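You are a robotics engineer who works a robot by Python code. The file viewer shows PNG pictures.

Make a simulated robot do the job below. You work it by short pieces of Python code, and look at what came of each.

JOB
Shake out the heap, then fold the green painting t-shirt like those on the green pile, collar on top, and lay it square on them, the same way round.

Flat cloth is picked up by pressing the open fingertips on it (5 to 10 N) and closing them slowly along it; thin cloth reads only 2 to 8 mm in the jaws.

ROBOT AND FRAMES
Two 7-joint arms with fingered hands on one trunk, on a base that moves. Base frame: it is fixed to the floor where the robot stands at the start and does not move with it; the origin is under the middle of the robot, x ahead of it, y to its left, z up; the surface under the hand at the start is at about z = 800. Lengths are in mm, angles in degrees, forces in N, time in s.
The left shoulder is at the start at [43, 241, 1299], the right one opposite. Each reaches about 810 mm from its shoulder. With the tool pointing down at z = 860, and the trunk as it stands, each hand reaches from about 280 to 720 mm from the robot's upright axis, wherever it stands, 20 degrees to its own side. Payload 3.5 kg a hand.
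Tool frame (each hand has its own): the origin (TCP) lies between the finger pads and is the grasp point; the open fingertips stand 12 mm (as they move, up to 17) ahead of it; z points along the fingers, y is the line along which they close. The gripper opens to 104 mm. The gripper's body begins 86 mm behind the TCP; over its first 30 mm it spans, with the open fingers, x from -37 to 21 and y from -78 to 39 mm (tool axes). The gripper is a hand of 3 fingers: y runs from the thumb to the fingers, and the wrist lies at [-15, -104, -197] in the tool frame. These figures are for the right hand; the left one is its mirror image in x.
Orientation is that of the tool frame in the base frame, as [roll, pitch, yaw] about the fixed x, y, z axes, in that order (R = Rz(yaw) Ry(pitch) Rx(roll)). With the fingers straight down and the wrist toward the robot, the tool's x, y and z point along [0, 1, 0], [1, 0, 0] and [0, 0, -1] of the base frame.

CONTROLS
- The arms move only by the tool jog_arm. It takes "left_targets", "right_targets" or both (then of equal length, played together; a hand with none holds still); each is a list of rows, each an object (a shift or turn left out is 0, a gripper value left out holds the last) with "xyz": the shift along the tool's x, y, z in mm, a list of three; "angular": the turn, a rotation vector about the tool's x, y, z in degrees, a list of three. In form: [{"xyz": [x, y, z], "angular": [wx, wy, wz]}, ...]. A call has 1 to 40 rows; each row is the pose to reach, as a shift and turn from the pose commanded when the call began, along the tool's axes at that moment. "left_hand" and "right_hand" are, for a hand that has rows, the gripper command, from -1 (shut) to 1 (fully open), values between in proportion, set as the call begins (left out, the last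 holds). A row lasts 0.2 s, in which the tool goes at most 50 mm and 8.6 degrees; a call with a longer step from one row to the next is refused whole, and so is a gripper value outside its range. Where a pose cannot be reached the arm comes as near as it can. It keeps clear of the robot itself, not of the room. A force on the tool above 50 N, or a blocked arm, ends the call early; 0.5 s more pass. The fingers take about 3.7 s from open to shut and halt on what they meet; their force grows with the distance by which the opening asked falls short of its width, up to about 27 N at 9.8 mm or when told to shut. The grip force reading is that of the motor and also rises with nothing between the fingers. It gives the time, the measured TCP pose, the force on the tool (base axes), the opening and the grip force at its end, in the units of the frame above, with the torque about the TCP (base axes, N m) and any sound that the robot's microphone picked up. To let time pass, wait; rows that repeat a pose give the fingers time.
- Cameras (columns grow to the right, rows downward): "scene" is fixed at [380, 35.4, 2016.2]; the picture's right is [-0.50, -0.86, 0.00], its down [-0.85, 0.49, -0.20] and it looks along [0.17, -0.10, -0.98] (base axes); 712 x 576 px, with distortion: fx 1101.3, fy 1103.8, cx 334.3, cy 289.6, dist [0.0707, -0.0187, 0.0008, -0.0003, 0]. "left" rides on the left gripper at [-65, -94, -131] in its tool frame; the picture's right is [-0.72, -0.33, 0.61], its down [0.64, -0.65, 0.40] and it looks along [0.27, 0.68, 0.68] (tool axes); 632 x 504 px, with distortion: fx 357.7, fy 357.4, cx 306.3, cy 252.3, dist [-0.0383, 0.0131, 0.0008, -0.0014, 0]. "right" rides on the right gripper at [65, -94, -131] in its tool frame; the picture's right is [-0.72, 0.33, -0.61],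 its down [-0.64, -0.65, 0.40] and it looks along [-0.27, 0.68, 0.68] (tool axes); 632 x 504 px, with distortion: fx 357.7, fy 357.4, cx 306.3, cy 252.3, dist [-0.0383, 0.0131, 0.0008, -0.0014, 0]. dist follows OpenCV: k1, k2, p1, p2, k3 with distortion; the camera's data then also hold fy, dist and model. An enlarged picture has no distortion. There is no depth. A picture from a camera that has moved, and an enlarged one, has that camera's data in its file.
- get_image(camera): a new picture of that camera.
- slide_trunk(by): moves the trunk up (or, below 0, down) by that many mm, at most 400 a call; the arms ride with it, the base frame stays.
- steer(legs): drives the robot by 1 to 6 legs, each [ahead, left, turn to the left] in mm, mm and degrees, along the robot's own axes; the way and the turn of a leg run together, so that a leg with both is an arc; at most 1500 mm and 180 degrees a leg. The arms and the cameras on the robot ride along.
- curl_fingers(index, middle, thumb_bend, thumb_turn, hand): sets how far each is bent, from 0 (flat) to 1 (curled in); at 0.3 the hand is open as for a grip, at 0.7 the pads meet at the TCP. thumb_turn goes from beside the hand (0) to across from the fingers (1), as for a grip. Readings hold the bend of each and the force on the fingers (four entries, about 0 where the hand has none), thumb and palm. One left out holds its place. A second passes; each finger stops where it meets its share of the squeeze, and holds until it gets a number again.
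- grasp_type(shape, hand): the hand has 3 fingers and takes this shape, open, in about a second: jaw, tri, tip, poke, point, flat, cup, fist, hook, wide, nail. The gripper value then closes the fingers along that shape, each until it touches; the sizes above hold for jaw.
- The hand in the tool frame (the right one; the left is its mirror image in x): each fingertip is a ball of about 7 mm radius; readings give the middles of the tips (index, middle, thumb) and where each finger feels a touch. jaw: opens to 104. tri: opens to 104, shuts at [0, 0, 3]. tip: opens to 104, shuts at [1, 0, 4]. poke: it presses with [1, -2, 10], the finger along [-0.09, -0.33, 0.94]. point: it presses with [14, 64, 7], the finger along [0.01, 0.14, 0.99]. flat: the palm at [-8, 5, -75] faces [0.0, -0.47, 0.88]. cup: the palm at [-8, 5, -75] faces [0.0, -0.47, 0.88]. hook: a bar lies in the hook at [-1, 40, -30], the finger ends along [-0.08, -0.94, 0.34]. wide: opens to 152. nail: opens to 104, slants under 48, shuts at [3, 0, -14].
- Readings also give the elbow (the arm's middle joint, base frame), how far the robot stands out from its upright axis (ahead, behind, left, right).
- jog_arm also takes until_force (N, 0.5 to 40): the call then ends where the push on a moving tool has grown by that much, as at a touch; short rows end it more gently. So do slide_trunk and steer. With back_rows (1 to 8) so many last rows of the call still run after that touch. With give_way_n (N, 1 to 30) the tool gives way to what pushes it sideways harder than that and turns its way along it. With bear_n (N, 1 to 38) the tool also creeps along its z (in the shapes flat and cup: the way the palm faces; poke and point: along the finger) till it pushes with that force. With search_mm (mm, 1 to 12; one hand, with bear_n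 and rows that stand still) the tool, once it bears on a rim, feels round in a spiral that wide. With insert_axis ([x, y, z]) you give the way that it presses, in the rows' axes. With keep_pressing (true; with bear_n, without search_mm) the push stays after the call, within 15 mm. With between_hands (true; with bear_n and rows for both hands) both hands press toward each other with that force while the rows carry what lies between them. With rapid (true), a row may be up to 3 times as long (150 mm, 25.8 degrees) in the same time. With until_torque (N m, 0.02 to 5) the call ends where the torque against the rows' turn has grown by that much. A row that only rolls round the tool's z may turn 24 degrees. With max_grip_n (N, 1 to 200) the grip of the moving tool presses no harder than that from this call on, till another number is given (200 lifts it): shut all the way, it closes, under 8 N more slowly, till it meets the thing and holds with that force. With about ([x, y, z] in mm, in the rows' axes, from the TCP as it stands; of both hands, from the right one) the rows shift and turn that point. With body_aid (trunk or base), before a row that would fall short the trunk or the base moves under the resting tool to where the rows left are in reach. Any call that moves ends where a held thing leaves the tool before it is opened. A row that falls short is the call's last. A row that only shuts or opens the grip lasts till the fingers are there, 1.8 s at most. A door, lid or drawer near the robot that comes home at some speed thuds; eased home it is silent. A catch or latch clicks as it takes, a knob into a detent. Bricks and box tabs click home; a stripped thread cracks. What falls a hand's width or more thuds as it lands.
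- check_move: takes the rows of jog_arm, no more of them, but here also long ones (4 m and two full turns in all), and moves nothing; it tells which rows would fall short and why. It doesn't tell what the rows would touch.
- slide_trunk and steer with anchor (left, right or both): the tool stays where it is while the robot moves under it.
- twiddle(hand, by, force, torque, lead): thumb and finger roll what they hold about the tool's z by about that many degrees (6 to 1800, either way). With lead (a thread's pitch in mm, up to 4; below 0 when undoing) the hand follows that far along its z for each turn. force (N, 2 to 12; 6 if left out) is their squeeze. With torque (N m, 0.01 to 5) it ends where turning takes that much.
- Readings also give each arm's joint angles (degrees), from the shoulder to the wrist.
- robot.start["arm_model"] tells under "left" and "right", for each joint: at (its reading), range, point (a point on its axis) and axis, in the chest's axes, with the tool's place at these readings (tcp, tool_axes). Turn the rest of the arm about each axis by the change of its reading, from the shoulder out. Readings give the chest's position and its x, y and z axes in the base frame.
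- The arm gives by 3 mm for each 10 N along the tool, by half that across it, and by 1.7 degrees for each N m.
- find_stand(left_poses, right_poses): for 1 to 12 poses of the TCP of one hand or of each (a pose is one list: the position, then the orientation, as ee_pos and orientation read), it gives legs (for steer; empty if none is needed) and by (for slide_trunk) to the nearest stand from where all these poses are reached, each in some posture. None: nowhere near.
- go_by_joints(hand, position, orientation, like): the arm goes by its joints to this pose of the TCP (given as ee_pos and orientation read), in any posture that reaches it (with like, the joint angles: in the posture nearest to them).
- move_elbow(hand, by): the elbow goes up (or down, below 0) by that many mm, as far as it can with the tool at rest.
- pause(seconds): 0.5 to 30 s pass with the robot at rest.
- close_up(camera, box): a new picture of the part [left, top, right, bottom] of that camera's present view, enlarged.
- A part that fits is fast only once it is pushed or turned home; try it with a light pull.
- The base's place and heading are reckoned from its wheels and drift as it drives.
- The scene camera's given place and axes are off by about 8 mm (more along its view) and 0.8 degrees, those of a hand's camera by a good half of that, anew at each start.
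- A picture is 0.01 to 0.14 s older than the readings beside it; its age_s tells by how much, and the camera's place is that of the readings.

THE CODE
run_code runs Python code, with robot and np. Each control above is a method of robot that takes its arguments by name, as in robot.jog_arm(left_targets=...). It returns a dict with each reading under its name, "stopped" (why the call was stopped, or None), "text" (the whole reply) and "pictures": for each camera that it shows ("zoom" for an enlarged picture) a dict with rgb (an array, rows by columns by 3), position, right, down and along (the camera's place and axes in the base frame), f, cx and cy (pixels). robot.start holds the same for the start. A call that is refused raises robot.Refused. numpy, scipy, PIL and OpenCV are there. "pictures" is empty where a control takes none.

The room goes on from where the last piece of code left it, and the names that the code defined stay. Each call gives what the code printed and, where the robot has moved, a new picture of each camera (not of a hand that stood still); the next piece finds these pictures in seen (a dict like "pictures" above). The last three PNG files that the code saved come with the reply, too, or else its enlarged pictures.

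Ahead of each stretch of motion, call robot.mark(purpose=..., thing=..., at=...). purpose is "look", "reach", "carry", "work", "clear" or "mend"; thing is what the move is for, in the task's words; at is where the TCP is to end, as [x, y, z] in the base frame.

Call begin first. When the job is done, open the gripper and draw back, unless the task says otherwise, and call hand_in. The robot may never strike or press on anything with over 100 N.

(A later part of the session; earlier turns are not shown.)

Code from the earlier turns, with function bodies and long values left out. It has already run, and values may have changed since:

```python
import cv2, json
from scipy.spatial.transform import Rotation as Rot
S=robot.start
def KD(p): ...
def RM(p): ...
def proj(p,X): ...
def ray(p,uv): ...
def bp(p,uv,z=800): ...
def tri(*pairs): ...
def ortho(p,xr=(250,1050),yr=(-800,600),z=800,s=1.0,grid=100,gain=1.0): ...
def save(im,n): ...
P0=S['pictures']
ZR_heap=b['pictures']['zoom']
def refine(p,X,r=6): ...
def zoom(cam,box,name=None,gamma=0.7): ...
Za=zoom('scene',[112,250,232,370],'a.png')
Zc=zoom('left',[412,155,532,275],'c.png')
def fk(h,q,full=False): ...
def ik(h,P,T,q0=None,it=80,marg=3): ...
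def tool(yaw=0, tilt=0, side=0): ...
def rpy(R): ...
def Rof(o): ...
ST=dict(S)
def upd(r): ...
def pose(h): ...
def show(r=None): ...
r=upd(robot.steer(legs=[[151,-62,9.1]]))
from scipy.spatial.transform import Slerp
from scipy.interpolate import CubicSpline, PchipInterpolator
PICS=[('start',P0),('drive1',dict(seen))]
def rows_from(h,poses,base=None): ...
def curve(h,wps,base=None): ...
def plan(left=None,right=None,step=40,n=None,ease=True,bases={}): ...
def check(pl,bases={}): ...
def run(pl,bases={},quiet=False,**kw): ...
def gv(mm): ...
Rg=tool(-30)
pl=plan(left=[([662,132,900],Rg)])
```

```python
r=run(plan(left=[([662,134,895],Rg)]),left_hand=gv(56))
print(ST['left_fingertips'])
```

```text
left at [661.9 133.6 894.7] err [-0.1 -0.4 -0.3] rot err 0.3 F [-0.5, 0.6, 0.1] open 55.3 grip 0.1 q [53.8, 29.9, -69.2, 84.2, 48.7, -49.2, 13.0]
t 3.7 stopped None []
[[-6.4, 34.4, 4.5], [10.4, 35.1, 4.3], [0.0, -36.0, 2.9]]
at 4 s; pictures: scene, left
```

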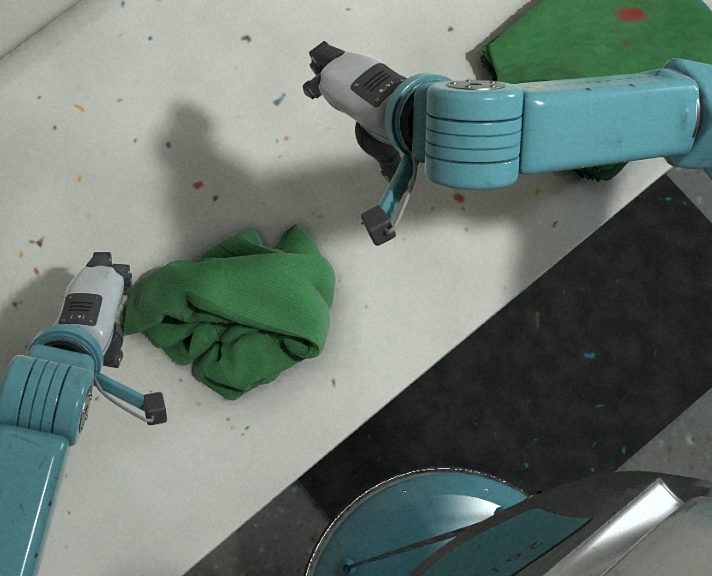

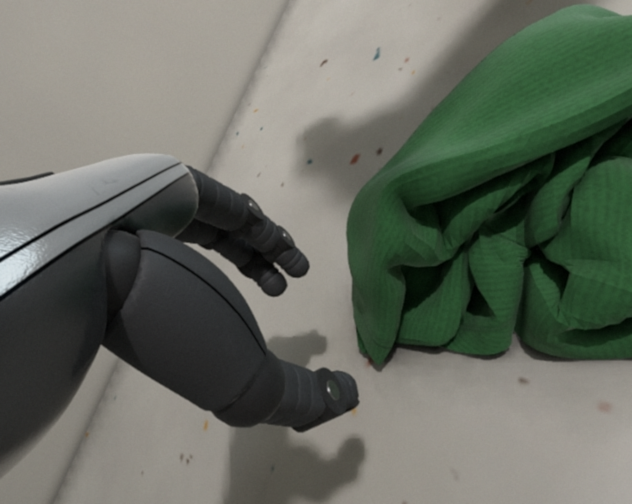

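```python
from scipy.optimize import least_squares
PICS.append(('hover1',dict(seen)))
def specks(p,thr=16):
    im=p['rgb'].astype(np.float32)
    bg=cv2.medianBlur(p['rgb'],21).astype(np.float32)
    d=cv2.GaussianBlur(np.linalg.norm(im-bg,axis=2),(0,0),0.9)
    lum=bg.mean(2);sat=bg.max(2)-bg.min(2)
    good=((lum>85)&(sat<0.25*lum)).astype(np.uint8);good=cv2.erode(good,np.ones((15,15)))
    n,lab,st,ce=cv2.connectedComponentsWithStats((d>thr).astype(np.uint8))
    out=[]
    for i in range(1,n):
        x,y,w,h,a=st[i]
        if a<4 or a>200 or max(w,h)>20 or x<3 or y<3 or x+w>im.shape[1]-3 or y+h>im.shape[0]-3: continue
        m=lab==i
        if not good[m].all():continue
        ww=np.clip(d[m]-0.4*d[m].max(),0,None);yy,xx=np.nonzero(m)
        out.append([(xx*ww).sum()/ww.sum(),(yy*ww).sum()/ww.sum()])
    return np.array(out).reshape(-1,2)
# calibration: world = told base frame at the start; DR[k] = drift of told frame in stand k
CAL={'scene':np.zeros(6),'left':np.zeros(6),'right':np.zeros(6),'zt':803.0,'dr':{0:np.zeros(3),1:np.zeros(3)}}
STAND=1
def drift_T(d):
    R=Rot.from_euler('z',d[2],degrees=True).as_matrix();c=np.array([150,-50,0.])
    return R,c-R@c+np.array([d[0],d[1],0])
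def corr(p,cam,stand,cal=None):
    cal=cal or CAL
    c=cal[cam];R=RM(p);pos=np.array(p['position'])+R.T@c[:3]
    R=Rot.from_rotvec(np.radians(c[3:])).as_matrix()@R
    if cam!='scene':
        Rd,td=drift_T(cal['dr'][stand]);pos=Rd@pos+td;R=R@Rd.T
    q=dict(p);q.update(position=pos,right=R[0],down=R[1],along=R[2]);return q
def cc(p,cam,stand=None):
    "picture with pose corrected and expressed in the PRESENT told frame"
    q=corr(p,cam,STAND if stand is None else stand)
    Rd,td=drift_T(CAL['dr'][STAND]);R=RM(q)@Rd
    q.update(position=Rd.T@(q['position']-td),right=R[0],down=R[1],along=R[2]);return q
VIEWS=[]
def addview(p,cam,stand=None):
    VIEWS.append(dict(p=p,cam=cam,stand=STAND if stand is None else stand,uv=specks(p)))
for cam in('scene','left','right'): addview(P0[cam],cam,0); addview(PICS[1][1][cam],cam,1)
addview(seen['left'],'left',1)
UH=np.array([np.cos(np.radians(9.3)),np.sin(np.radians(9.3)),0]);VH=np.array([-UH[1],UH[0],0])
ZT_MEAS=None
def bundle(tols=(16,9,5,3.5),verbose=True):
    global CAL,MAP
    for tol in tols:
        pts=[];ob=[]
        for vi,v in enumerate(VIEWS):
            if len(v['uv'])==0:continue
            q=corr(v['p'],v['cam'],v['stand']);X=bp(q,v['uv'],CAL['zt']);dd=ray(q,v['uv'])
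            n0=len(pts);A=np.array([np.mean(p_,0) for p_ in pts]) if pts else np.zeros((0,2))
            okk=[(440<x@UH<1025 and -850<x@VH<400 and d_[2]<-0.3) for x,d_ in zip(X,dd)]
            for j,x in enumerate(X):
                if not okk[j]:continue
                k=-1
                if n0:
                    ds=np.linalg.norm(A-x[:2],axis=1);k=ds.argmin()
                    if ds[k]>tol:k=-1
                    elif np.linalg.norm(X[:,:2]-A[k],axis=1).argmin()!=j: continue
                if k<0: pts.append([x[:2]]);k=len(pts)-1
                else: pts[k].append(x[:2])
                ob.append((vi,k,v['uv'][j]))
        keep=[k for k in range(len(pts)) if len(pts[k])>=2];ob=[o for o in ob if len(pts[o[1]])>=2]
        idx={k:i for i,k in enumerate(keep)};oi=np.array([idx[o[1]] for o in ob]);ov=np.array([o[0] for o in ob]);ouv=np.array([o[2] for o in ob])
        sts=sorted(CAL['dr'])[1:]
        def unp(x): return {'scene':x[:6],'left':x[6:12],'right':x[12:18],'zt':x[18],'dr':{0:np.zeros(3),**{s_:x[19+3*i:22+3*i] for i,s_ in enumerate(sts)}}}
        def res(x,ret=False):
            cal=unp(x);XY=np.zeros((len(ob),2));W=np.zeros(len(ob))
            for vi,v in enumerate(VIEWS):
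                m=ov==vi
                if not m.any():continue
                q=corr(v['p'],v['cam'],v['stand'],cal);X=bp(q,ouv[m],cal['zt']);XY[m]=X[:,:2]
                dist=np.linalg.norm(X-q['position'],axis=1);W[m]=1/(0.3+0.35*dist/q['f']*dist/(q['position'][2]-cal['zt']))
            M=np.stack([np.bincount(oi,XY[:,a]*W*W)/np.bincount(oi,W*W) for a in(0,1)],1)
            e=(XY-M[oi])
            if ret:return M,e
            pr=[x[:3]/[6,6,12],x[3:6]/0.6,x[6:9]/3,x[9:12]/0.35,x[12:15]/3,x[15:18]/0.35,[(x[18]-803)/10 if ZT_MEAS is None else (x[18]-ZT_MEAS)/0.5]]
            for i,s_ in enumerate(sts): pr.append((cal['dr'][s_]-cal['dr'][s_-1])/[5,5,0.5])
            ew=(e*W[:,None]).ravel(); ew=np.sign(ew)*np.sqrt(2*4*(np.sqrt(1+ew*ew/4)-1))
            return np.r_[ew,np.concatenate(pr)]
        x0=np.r_[CAL['scene'],CAL['left'],CAL['right'],CAL['zt'],np.concatenate([CAL['dr'][s_] for s_ in sts])]
        so=least_squares(res,x0,diff_step=None,x_scale=1.0,max_nfev=15);CAL=unp(so.x);MAP,e=res(so.x,True)
    if verbose:
        print('obs',len(ob),'pts',len(keep),'rms',np.sqrt((e**2).sum(1).mean()).round(2),[(v['cam'][0],int((ov==i).sum())) for i,v in enumerate(VIEWS)])
        print({k:(np.round(v,2) if k!='dr' else {a:b.round(2) for a,b in v.items()}) for k,v in CAL.items()})
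bundle()
Zd=zoom('left',[300,220,500,400],'d.png')
```

```text
obs 252 pts 66 rms 0.26 [('s', 47), ('s', 46), ('l', 34), ('l', 33), ('r', 38), ('r', 35), ('l', 19)]
{'scene': array([ 2.79, -1.05, -6.42, -0.35,  0.12,  0.77]), 'left': array([ 0.35, -0.56,  3.15,  0.06, -0.49,  0.31]), 'right': array([ 1.7 ,  1.45, -1.55,  0.11, -0.26, -0.04]), 'zt': np.float64(804.8), 'dr': {0: array([0., 0., 0.]), 1: array([-1.46,  0.01, -0.28])}}
at 4 s; pictures: d.png
```

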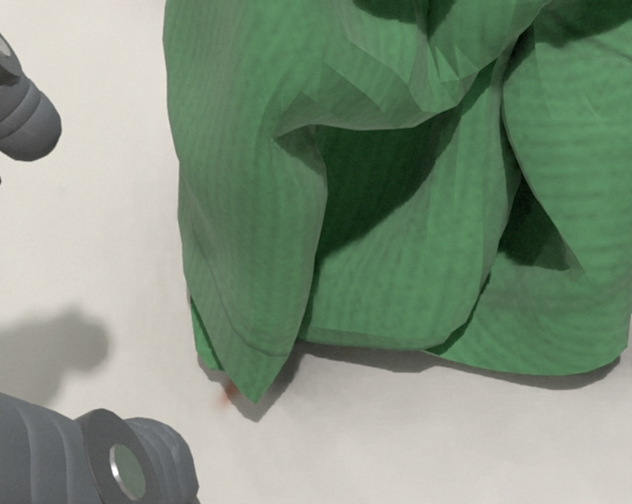

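```python
A_=cc(Za,'scene');C_=cc(Zc,'left',0);D_=cc(Zd,'left');E_=cc(ZR_heap,'right',0)
print('tip',tri((A_,(130,410)),(C_,(118,382)),(D_,(257,403)),(E_,(18,60))))
print('lower tip',tri((A_,(105,350)),(C_,(95,352)),(D_,(200,365))))
print('notch',tri((A_,(320,310)),(C_,(205,223)),(D_,(280,137))))
print('stitch corner',tri((A_,(182,395)),(D_,(285,355))))
print('lower lobe',tri((A_,(310,467)),(C_,(250,388)),(D_,(440,350))))
Ze=zoom('left',[335,290,425,380],'e.png',0.6)
Zf=zoom('right',[0,170,130,300],'f.png')
im=seen['scene']['rgb']
Zg=zoom('scene',[100,240,220,360],'g.png')
```

```text
tip (array([664.2, 139.8, 814.4]), [0.5, 0.4, 0.1, 0.5])
lower tip (array([679.1, 138.8, 816.2]), [0.2, 1.1, 1.2])
notch (array([651.2,  90.1, 871.1]), [1.7, 0.2, 1.7])
stitch corner (array([659.9, 127.4, 820.3]), [0.4, 0.4])
lower lobe (array([632.7, 110.4, 812.7]), [0.2, 0.4, 0.6])
at 4 s; pictures: e.png, f.png, g.png
```

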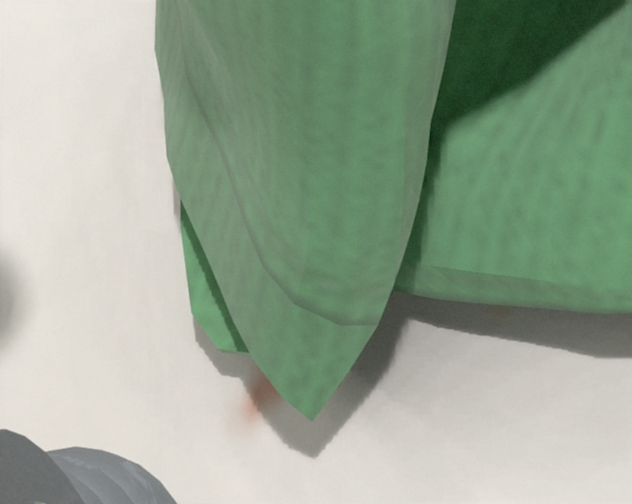

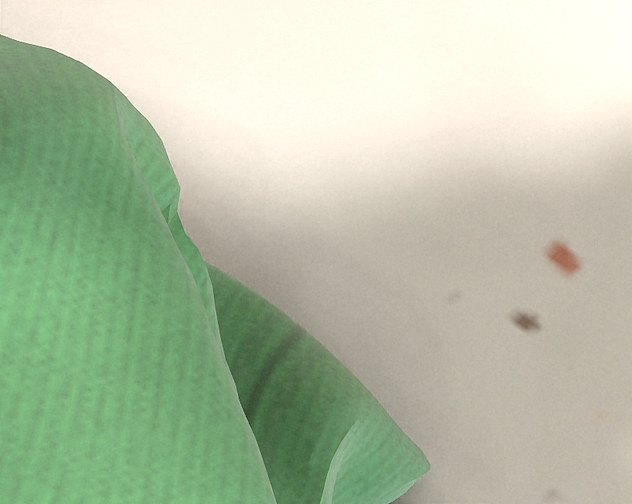

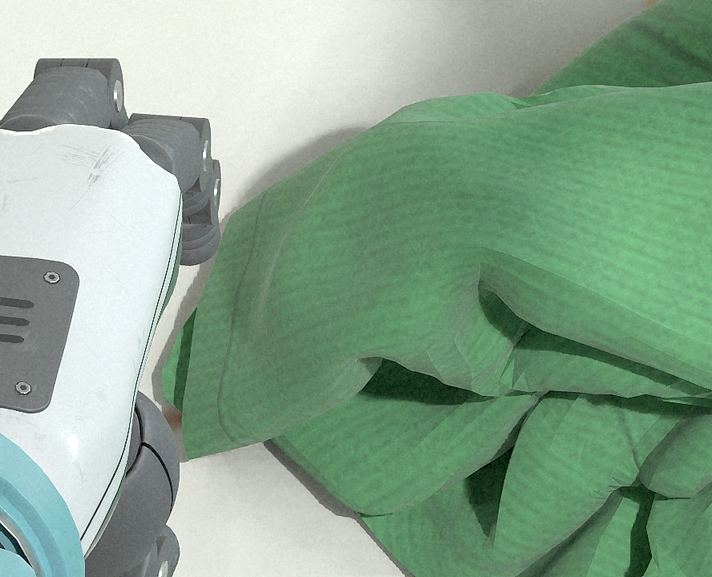

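```python
def curve3d(pa,uva,pb,polyb,zs=np.arange(800,920,0.5)):
    out=[];polyb=np.array(polyb,float)
    dense=np.concatenate([np.linspace(polyb[i],polyb[i+1],60) for i in range(len(polyb)-1)])
    for uv in uva:
        X=np.array([bp(pa,uv,z) for z in zs]);pr=proj(pb,X)
        d=np.linalg.norm(pr[:,None]-dense[None],axis=2).min(1);i=d.argmin();out.append(X[i]);print(uv,X[i].round(1),d[i].round(1))
    return np.array(out)
Ee=cc(Ze,'left')
print('hem');curve3d(A_,[(130,380),(134,320),(140,260),(155,210),(168,165)],Ee,[(313,420),(250,350),(180,195),(167,155),(155,50),(158,0)])
print('side');curve3d(A_,[(170,402),(210,390),(260,358),(300,325)],D_,[(257,403),(290,355),(300,330),(315,260),(327,195),(318,160),(280,137)])
print('stitch');curve3d(A_,[(165,370),(168,320),(180,265),(190,210),(203,150)],Ee,[(375,324),(340,322),(295,300),(262,262),(240,200),(215,130),(185,70)])
```

```text
hem
(130, 380) [667.2 136.  827.5] 0.4
(134, 320) [680.1 129.2 823.5] 0.7
(140, 260) [693.  122.  819.5] 0.2
(155, 210) [703.1 114.  814.5] 0.7
(168, 165) [713.2 106.9 807. ] 0.5
side
(170, 402) [660.2 131.  819. ] 0.4
(210, 390) [656.9 121.3 824.5] 0.2
(260, 358) [656.1 107.5 832.5] 0.3
(300, 325) [657.7  95.9 836. ] 0.4
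stitch
(165, 370) [662.8 127.2 838. ] 0.2
(168, 320) [674.2 121.8 832. ] 0.5
(180, 265) [683.6 113.5 834.5] 0.1
(190, 210) [698.9 106.8 815.5] 29.0
(203, 150) [714.4  98.5 800. ] 79.6
at 4 s; pictures: none, as the robot has not moved
```

```python
robot.mark(purpose='reach',thing='hem corner of the green t-shirt',at=[674,117,830])
r=run(plan(left=[([673,119,865],Rg),([674,117,830],Rg)],step=25))
Zh=zoom('left',[230,200,430,400],'h.png')
r=upd(robot.jog_arm(left_targets=[{}],left_hand=-1));print(r['text'])
```

```text
left at [674.  117.9 830. ] err [0.  0.9 0. ] rot err 0.2 F [-0.3, 0.4, -0.3] open 55.3 grip 0.0 q [50.3, 22.0, -70.7, 69.1, 47.4, -39.8, 8.0]
t 4.9 stopped None []
time_s: 7.7
left_ee_pos: [674.1, 117.6, 830.6]
left_orientation: [179.7, -0.1, 60.1]
left_ft_force: [0.1, 0.4, -0.2]
left_mean force: [-0.01, 0.43, -0.08]
left_torque: [-0.08, 0.02, -0.03]
left_opening: 0.0
left_finger_force: 26.9
left_shape: jaw
left_bend: [0.7, 0.71, 0.7, 1.0]
left_finger forces: [0.1, 0.1, 0.1, 0.0, 0.0, 0.0]
left_fingertips: [[-6.3, 3.7, 4.3], [9.1, 1.0, 3.9], [-0.1, -10.6, 4.2]]
left_joint angles: [50.3, 22.0, -70.6, 69.2, 47.3, -39.8, 8.1]
left_elbow: [359.0, 318.0, 1108.0]
right_ee_pos: [660.5, -147.4, 1086.9]
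right_orientation: [-180.0, 0.0, 99.3]
right_ft_force: [-0.5, -0.7, -0.2]
right_mean force: [-0.47, -0.5, -0.24]
right_torque: [0.1, -0.09, 0.02]
right_opening: 103.6
right_finger_force: 0.1
right_shape: jaw
right_bend: [0.3, 0.3, 0.3, 0.97]
right_finger forces: [0.1, 0.1, 0.1, 0.0, 0.0, 0.0]
right_fingertips: [[5.9, 58.6, 3.3], [-10.9, 59.2, 4.2], [0.0, -59.0, 2.3]]
right_joint angles: [57.9, 40.4, -49.8, 120.8, 39.1, -97.6, 57.1]
right_elbow: [474.0, -421.0, 1172.0]
left joints allow a turn about the tool's z of: [50.0, -110.0]
trunk travel left (down, up): [-394.0, 360.0]
robot x, y, heading: [151.4, -47.7, 9.4]
stands out: [580.0, 240.0, 400.0, 490.0]
chest position: [178.8, -44.9, 1300.8]
chest axes: [[0.9842, 0.165, -0.0642], [-0.1653, 0.9862, 0.0], [0.0633, 0.0106, 0.9979]]
at 8 s; pictures: scene, left, h.png
```

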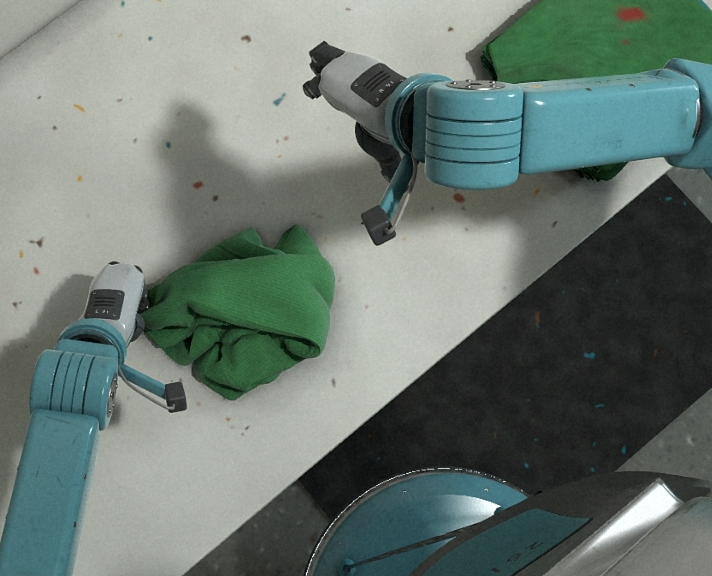

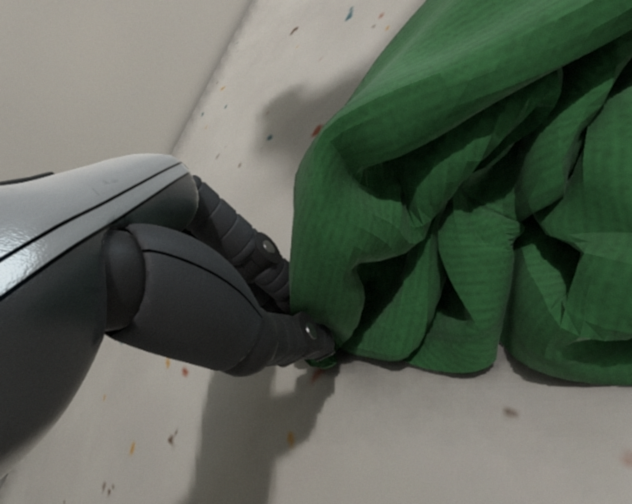

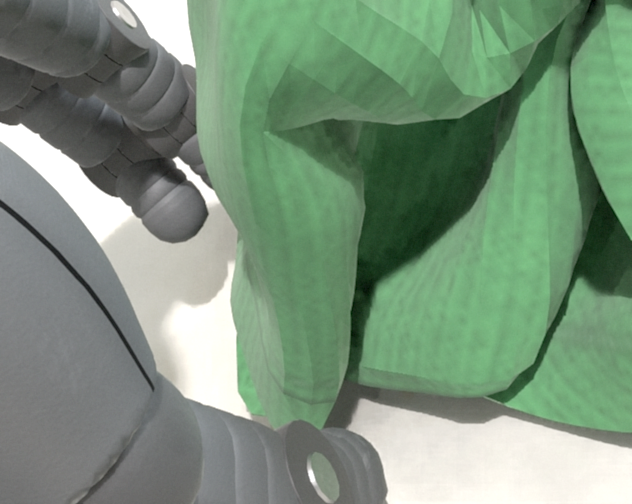

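```python
robot.mark(purpose='work',thing='lift the green t-shirt out of the heap to shake it',at=[640,60,1450])
r=run(plan(left=[([670,110,900],Rg),([662,95,990],tool(-30,10))],step=35))
```

```text
left at [661.8  95.3 990.1] err [-0.2  0.3  0.1] rot err 0.1 F [0.4, 0.6, -0.7] open 0.0 grip 27.2 q [55.3, 32.8, -64.1, 100.9, 42.2, -53.7, 23.6]
t 10.1 stopped None []
at 10 s; pictures: scene, left
```

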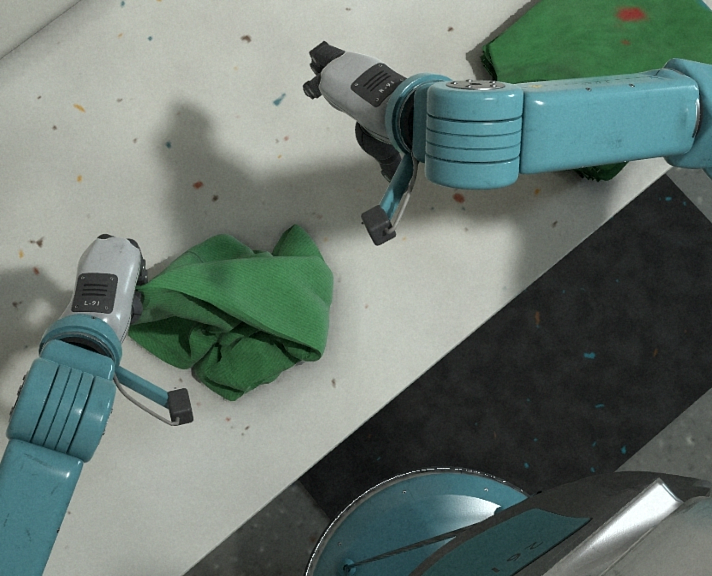

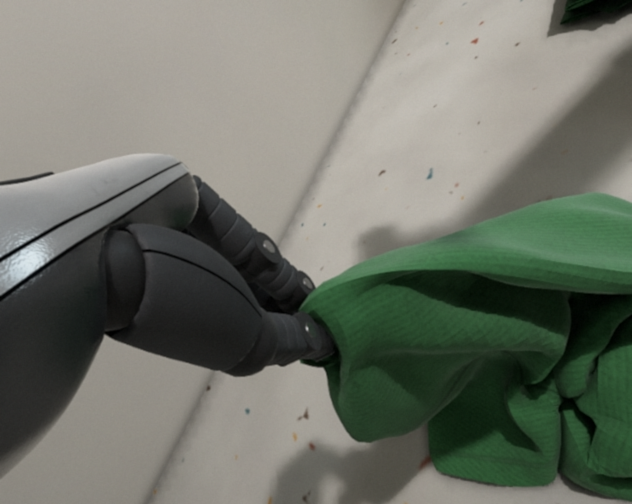

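```python
pl=plan(left=[([650,70,1200],tool(-30,35)),([630,40,1510],tool(-30,70))],right=[([630,-240,1100],tool(35,20)),([590,-270,1130],tool(60,50))],step=42)
r=check(pl)
C=np.array(ST['chest position']);CA=np.array(ST['chest axes']).T
def ikw(h,P,R,q0=None,dz=0):
    C=np.array(ST['chest position'])+[0,0,dz];CA=np.array(ST['chest axes']).T
    q,e=ik(h,CA.T@(np.array(P)-C),CA.T@R,ST[h+'_joint angles'] if q0 is None else q0)
    pts=fk(h,q,True)[2]@CA.T+C
    return q.round(0),round(e,1),pts[3].round(0),pts[5].round(0)
for h in pl: print(h,ikw(h,*pl[h][-1]))
```

```text
every row is in reach
left fingertips at the last pose, as now bent (base frame): [[631.0, 33.0, 1511.0], [639.0, 47.0, 1511.0], [631.0, 42.0, 1499.0]]
right fingertips at the last pose, as now bent (base frame): [[604.0, -233.0, 1172.0], [619.0, -240.0, 1173.0], [571.0, -301.0, 1083.0]]
left (array([ 83.,  24., -37., 120.,  29., -57.,  45.]), np.float64(0.0), array([ 419.,  348., 1271.]), array([ 446.,  164., 1479.]))
right (array([ 46.,  99., -73., 120.,  33.,  36.,  40.]), np.float64(0.3), array([ 280., -578., 1320.]), array([ 494., -466., 1177.]))
at 10 s; pictures: scene
```

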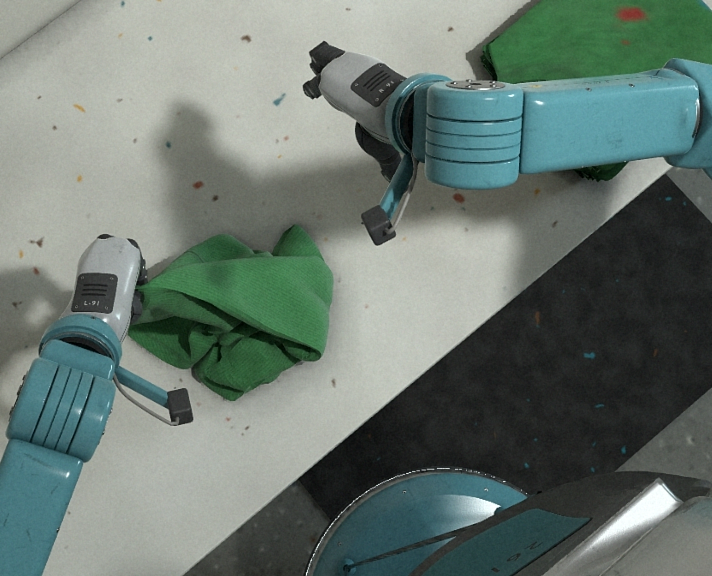

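```python
robot.mark(purpose='work',thing='lift the green t-shirt out of the heap to shake it',at=[630,40,1510])
r=run(pl)
```

```text
left at [ 630.5   41.  1510.4] err [0.5 1.  0.4] rot err 0.2 F [1.8, 1.6, -2.3] open 0.0 grip 27.3 q [82.8, 23.6, -35.9, 119.7, 29.9, -57.3, 43.8]
right at [ 590.4 -270.1 1130. ] err [ 0.4 -0.1  0. ] rot err 0.2 F [-0.6, -1.6, 0.5] open 103.6 grip 0.0 q [56.1, 98.8, -82.1, 120.1, 29.5, 35.2, 42.4]
t 13.7 stopped None []
at 14 s; pictures: scene, right, left
```

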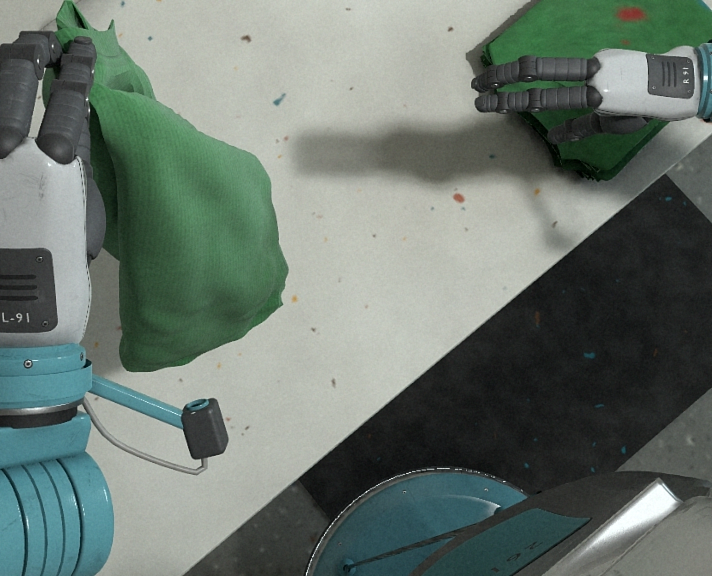

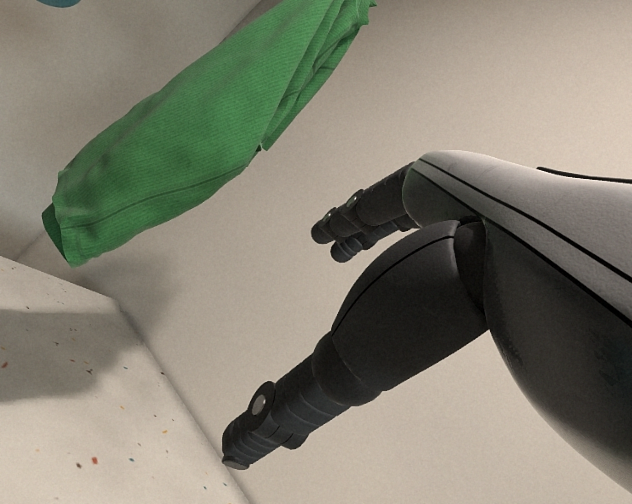

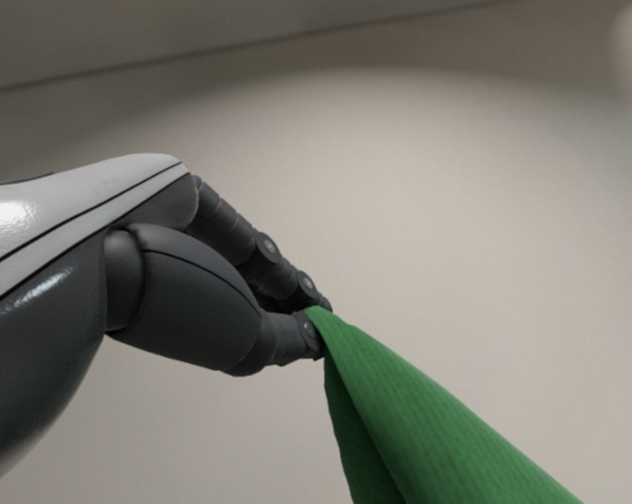

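```python
def virt(p,target,f=900,size=(600,900),up=(0,0,1),gain=1.3,gamma=0.75):
    a=np.array(target,float)-p['position'];a/=np.linalg.norm(a)
    r=np.cross(a,up);r/=np.linalg.norm(r);d=np.cross(a,r)
    W,H=size;uu,vv=np.meshgrid(np.arange(W)-W/2,np.arange(H)-H/2)
    X=p['position']+500*(a+uu[...,None]/f*r+vv[...,None]/f*d)
    uv=proj(p,X).astype(np.float32)
    im=cv2.remap(np.ascontiguousarray(p['rgb']),uv[...,0],uv[...,1],cv2.INTER_CUBIC)
    im=(np.clip(im/255*gain,0,1)**gamma*255).astype(np.uint8)
    return dict(position=p['position'],right=r,down=d,along=a,f=f,cx=W/2,cy=H/2,rgb=im)
def mosaic(cam,box,n=(2,2)):
    xs=np.linspace(box[0],box[2],n[0]+1);ys=np.linspace(box[1],box[3],n[1]+1);W,H=(712,576) if cam=='scene' else (632,504)
    return [cc(zoom(cam,[max(0,xs[i]-4),max(0,ys[j]-4),min(W,xs[i+1]+4),min(H,ys[j+1]+4)]),cam) for i in range(n[0]) for j in range(n[1])]
def vmos(ps,*a,**k):
    out=None
    for p in ps:
        v=virt(p,*a,**k);m=dict(p);m['rgb']=np.full_like(p['rgb'],255);m['rgb'][:3]=0;m['rgb'][-3:]=0;m['rgb'][:,:3]=0;m['rgb'][:,-3:]=0;m['rgb'][p['rgb'].max(2)==0]=0
        mk=virt(m,*a,**k)['rgb'][...,0]>250
        if out is None: out=v
        else: out['rgb'][mk]=v['rgb'][mk]
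    return out
HS=cc(robot.get_image(camera='scene')['pictures']['scene'],'scene')
MR=mosaic('right',[0,0,400,320])
VR=vmos(MR,[620,30,1180],f=900,size=(600,1200));save(VR['rgb'],'vr.png')
Zs=cc(zoom('scene',[0,0,400,390],'zs.png'),'scene')
```

```text
at 15 s; pictures: vr.png, zs.png
```

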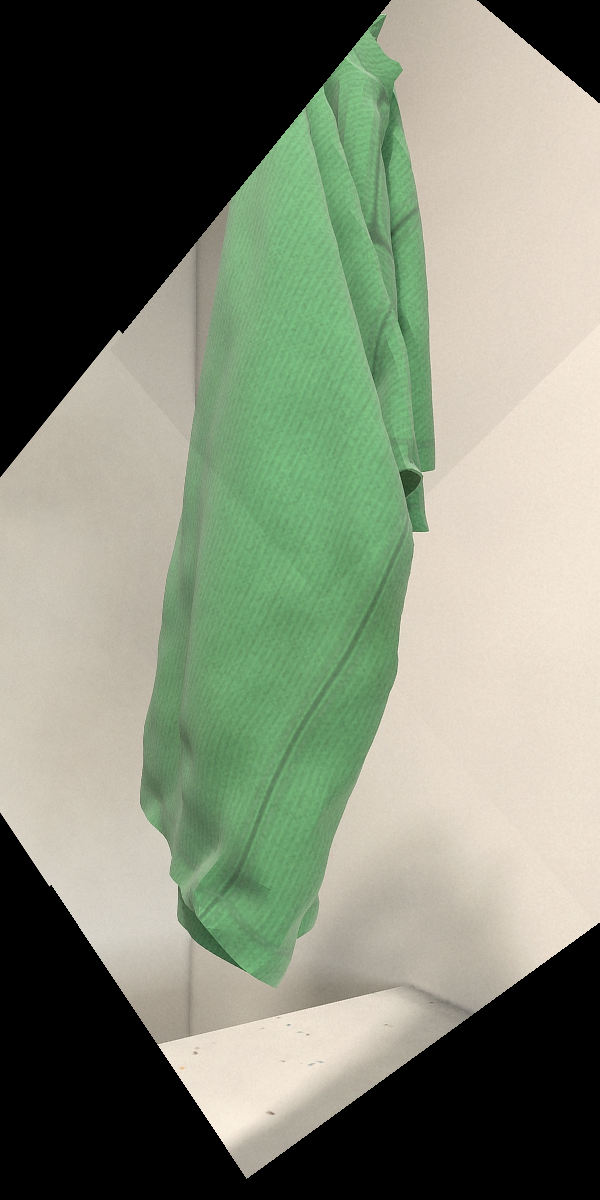

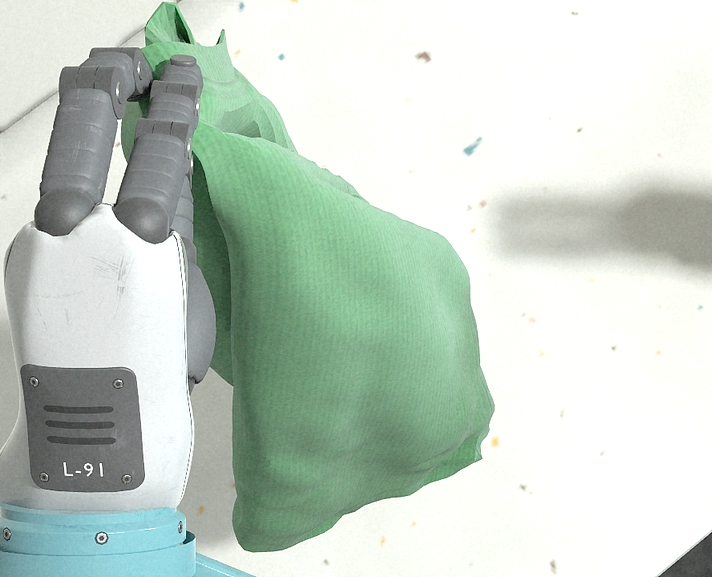

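```python
def epi(pa,uv,pb,zs=None,ts=np.arange(200,1400,10)):
    X=pa['position']+ray(pa,uv)*ts[:,None];return proj(pb,X),X
def drawepi(pa,uvs,pb,name,ts=np.arange(380,700,20)):
    im=pb['rgb'].copy();cols=[(255,0,0),(0,0,255),(255,0,255),(255,128,0),(0,160,160),(0,0,0),(128,0,128),(128,128,0)]
    for i,uv in enumerate(uvs):
        pr,X=epi(pa,uv,pb,ts=ts)
        for t,q in zip(ts,pr):
            if abs(q).max()<5000:
                cv2.circle(im,tuple(int(a) for a in q),2,cols[i%8],-1)
                if t%100==0: cv2.putText(im,str(t),(int(q[0])+3,int(q[1])),0,0.4,cols[i%8],1)
    save(im,name)
print(VR['position'])
Zs['rgb']=(np.clip(Zs['rgb']/255*1.3,0,1)**0.75*255).astype(np.uint8)
drawepi(VR,[(275,985),(140,800),(197,912),(410,480),(400,70),(383,17),(428,530),(405,220)],Zs,'ep.png')
V2=vmos(MR,[660,20,1320],f=2000,size=(600,1100));save(V2['rgb'],'v2.png')
```

```text
[ 453.75948902 -378.88286074 1143.56611638]
at 15 s; pictures: ep.png, v2.png
```

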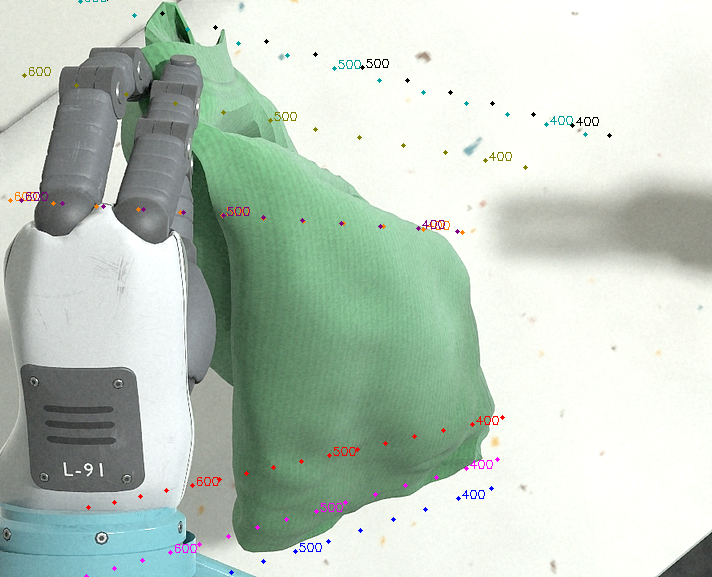

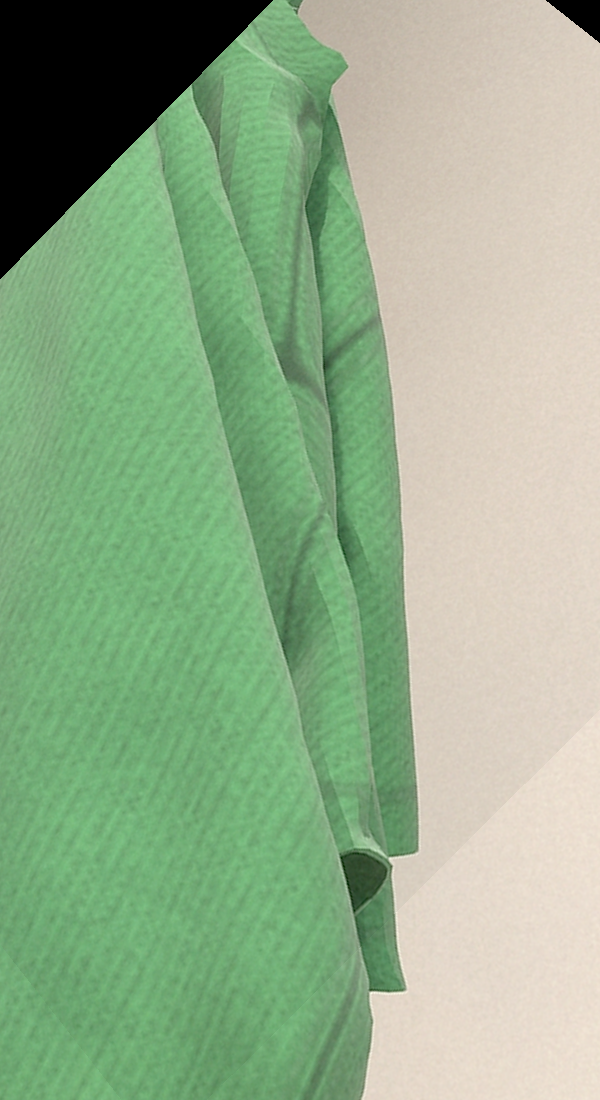

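```python
print('low tip',tri((VR,(275,985)),(Zs,(488,420))))
print('seam hem',tri((VR,(197,912)),(Zs,(482,460))))
print('hem left',tri((VR,(140,800)),(Zs,(245,550))))
print('collar a',tri((VR,(400,70)),(Zs,(223,32))))
print('collar b',tri((VR,(383,17)),(Zs,(165,5))))
V3=vmos(MR,[560,-30,1010],f=2000,size=(700,700));save(V3['rgb'],'v3.png')
Zl=zoom('left',[250,250,632,504],'zl.png')
```

```text
low tip (array([ 583.9,  -33. , 1020.4]), [0.3, 0.3])
seam hem (array([ 557.4,  -15.9, 1047.5]), [1.3, 1.3])
hem left (array([ 569.1,  132. , 1073.7]), [5.0, 5.0])
collar a (array([ 670.3,   12.6, 1457.8]), [1.2, 1.2])
collar b (array([ 668.5,   27.3, 1497.2]), [1.4, 1.4])
at 15 s; pictures: v3.png, zl.png
```

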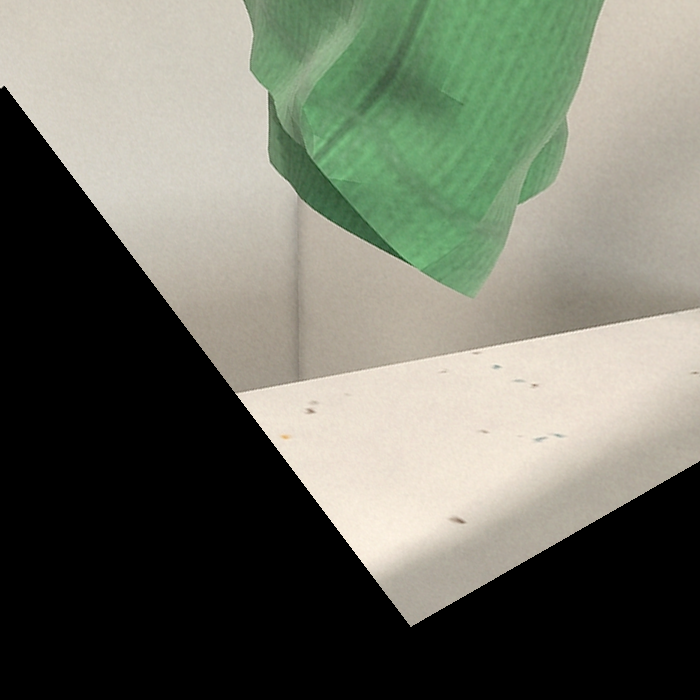

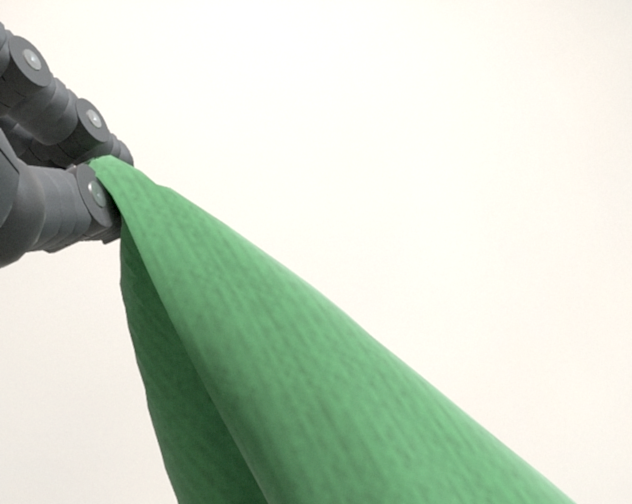

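```python
robot.mark(purpose='work',thing='shake out the green t-shirt',at=[630,40,1510])
P,R=pose('left')
offs=[(0,25,-90),(0,-25,0),(0,25,-90),(0,-25,0),(0,25,-90),(0,0,0),(0,0,0),(0,0,0),(0,0,0)]
r=run({'left':[(P+np.array(o),R) for o in offs]},rapid=True)
def hangview(tgt=(620,30,1200),box=(0,0,400,320),f=900):
    global MR,VR,Zs
    MR=mosaic('right',box);VR=vmos(MR,tgt,f=f,size=(600,1200));save(VR['rgb'],'vr.png')
    Zs=cc(zoom('scene',[0,0,400,390],'zs.png'),'scene')
```

```text
left at [ 630.3   40.9 1510.2] err [-0.2 -0.1 -0.2] rot err 0.3 F [1.5, 1.3, -2.4] open 0.0 grip 27.3 q [82.8, 23.6, -36.0, 119.8, 29.6, -57.5, 44.4]
t 17.8 stopped None []
at 18 s; pictures: scene
```

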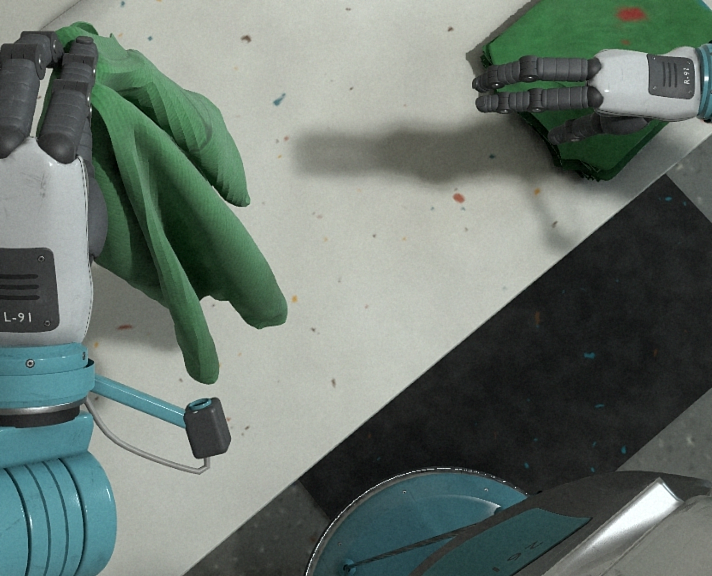

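```python
hangview()
```

```text
at 20 s; pictures: vr.png, zs.png
```

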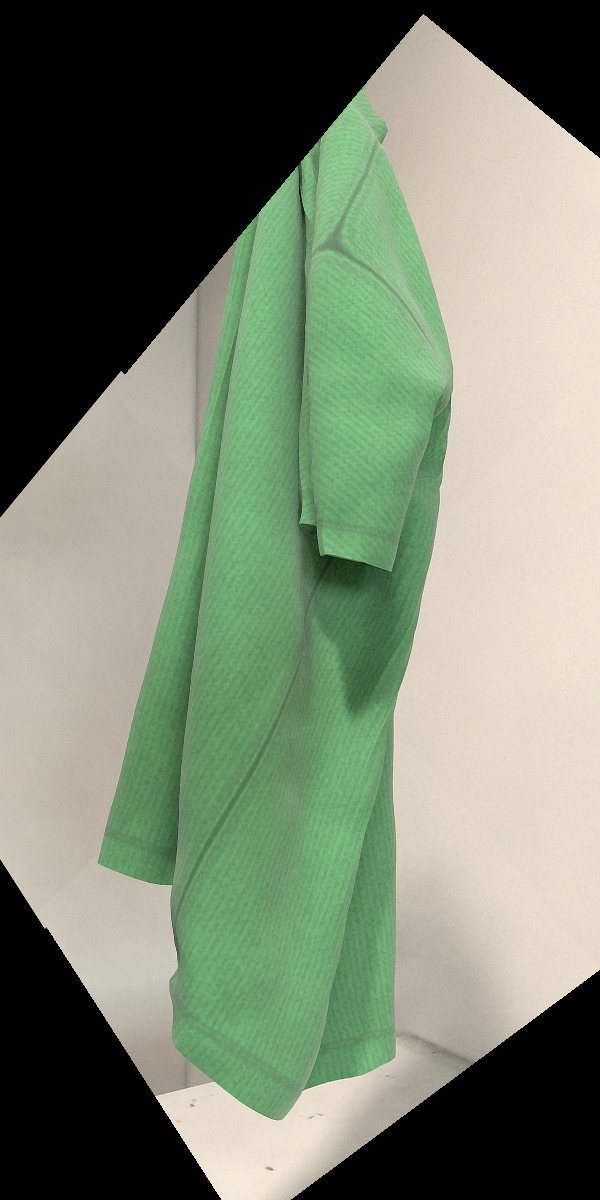

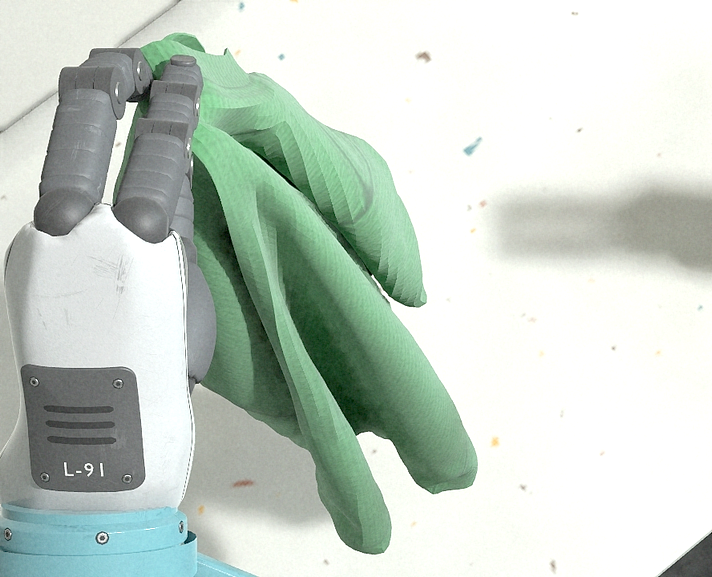

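```python
Zs2=cc(zoom('scene',[60,0,270,230],'zs2.png'),'scene')
V2=vmos(MR,[640,-10,1290],f=1900,size=(600,1100));save(V2['rgb'],'v2.png')
print('shoulder',tri((VR,(335,245)),(Zs,(365,212))))
print('cuff',tri((VR,(325,553)),(Zs,(422,303))))
print('hem1',tri((VR,(100,860)),(Zs,(372,552))))
print('hem2',tri((VR,(280,1118)),(Zs,(474,478))))
Zs['rgb']=(np.clip(Zs['rgb']/255*1.3,0,1)**0.75*255).astype(np.uint8)
drawepi(VR,[(335,245),(325,553),(390,570),(300,522),(450,390),(375,150),(180,925),(172,1035)],Zs,'ep.png')
```

```text
shoulder (array([ 619.6,   -8.9, 1365.4]), [2.5, 2.5])
cuff (array([ 613.2,  -19.2, 1215.2]), [1.3, 1.3])
hem1 (array([ 534.5,   67.4, 1075.2]), [2.5, 2.5])
hem2 (array([577.7, -13.9, 979.9]), [14.8, 14.8])
at 20 s; pictures: zs2.png, v2.png, ep.png
```

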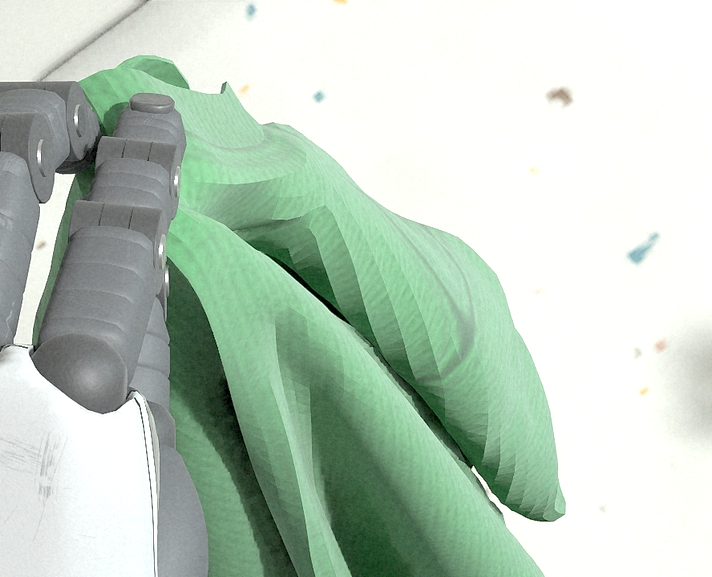

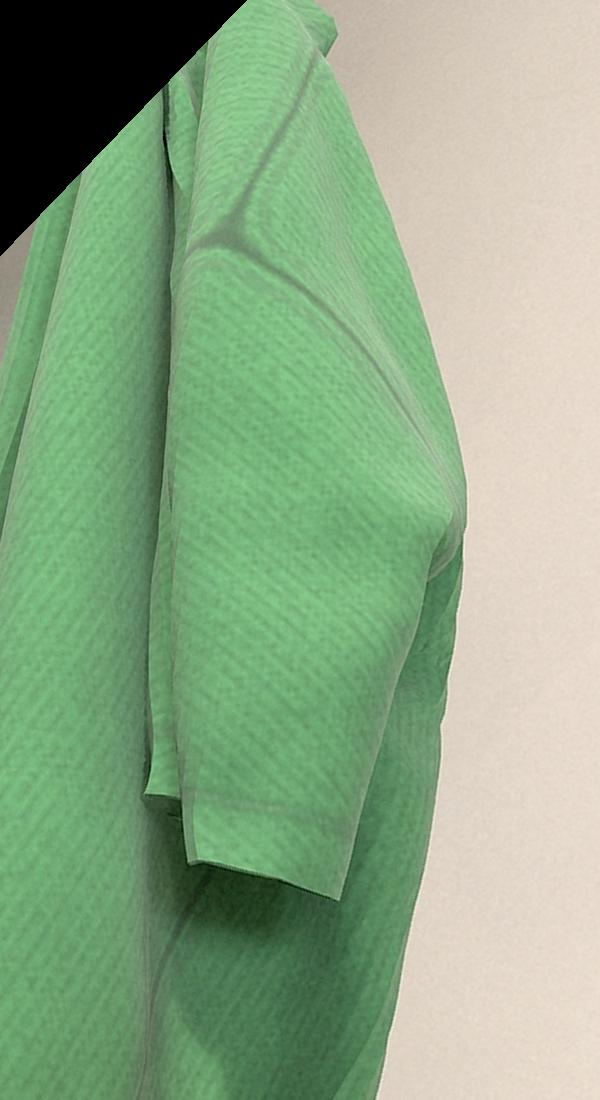

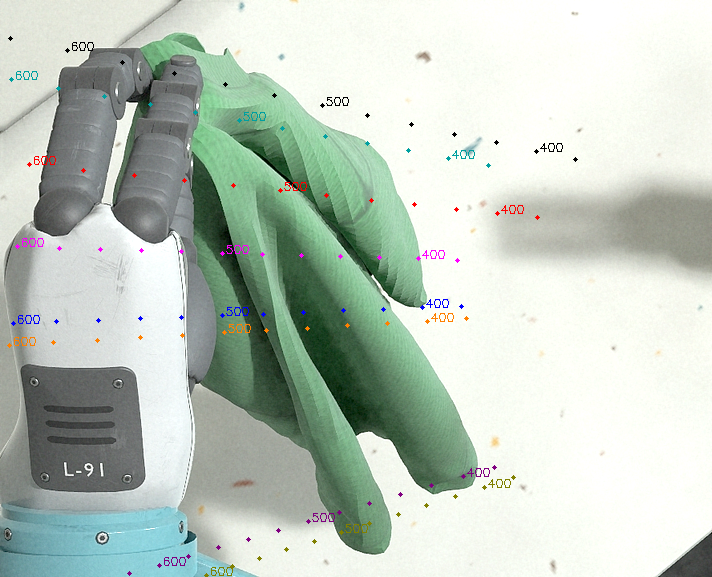

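```python
print(robot.get_image(camera='scene').get('time_s'))
Za1=cc(zoom('scene',[170,250,310,390],'za1.png'),'scene')
Zr1=cc(zoom('right',[0,170,150,330]),'right')
V3=virt(Zr1,[570,-10,1020],f=1700,size=(700,700));save(V3['rgb'],'v3.png')
Za1['rgb']=(np.clip(Za1['rgb']/255*1.3,0,1)**0.75*255).astype(np.uint8)
```

```text
None
at 20 s; pictures: za1.png, v3.png
```

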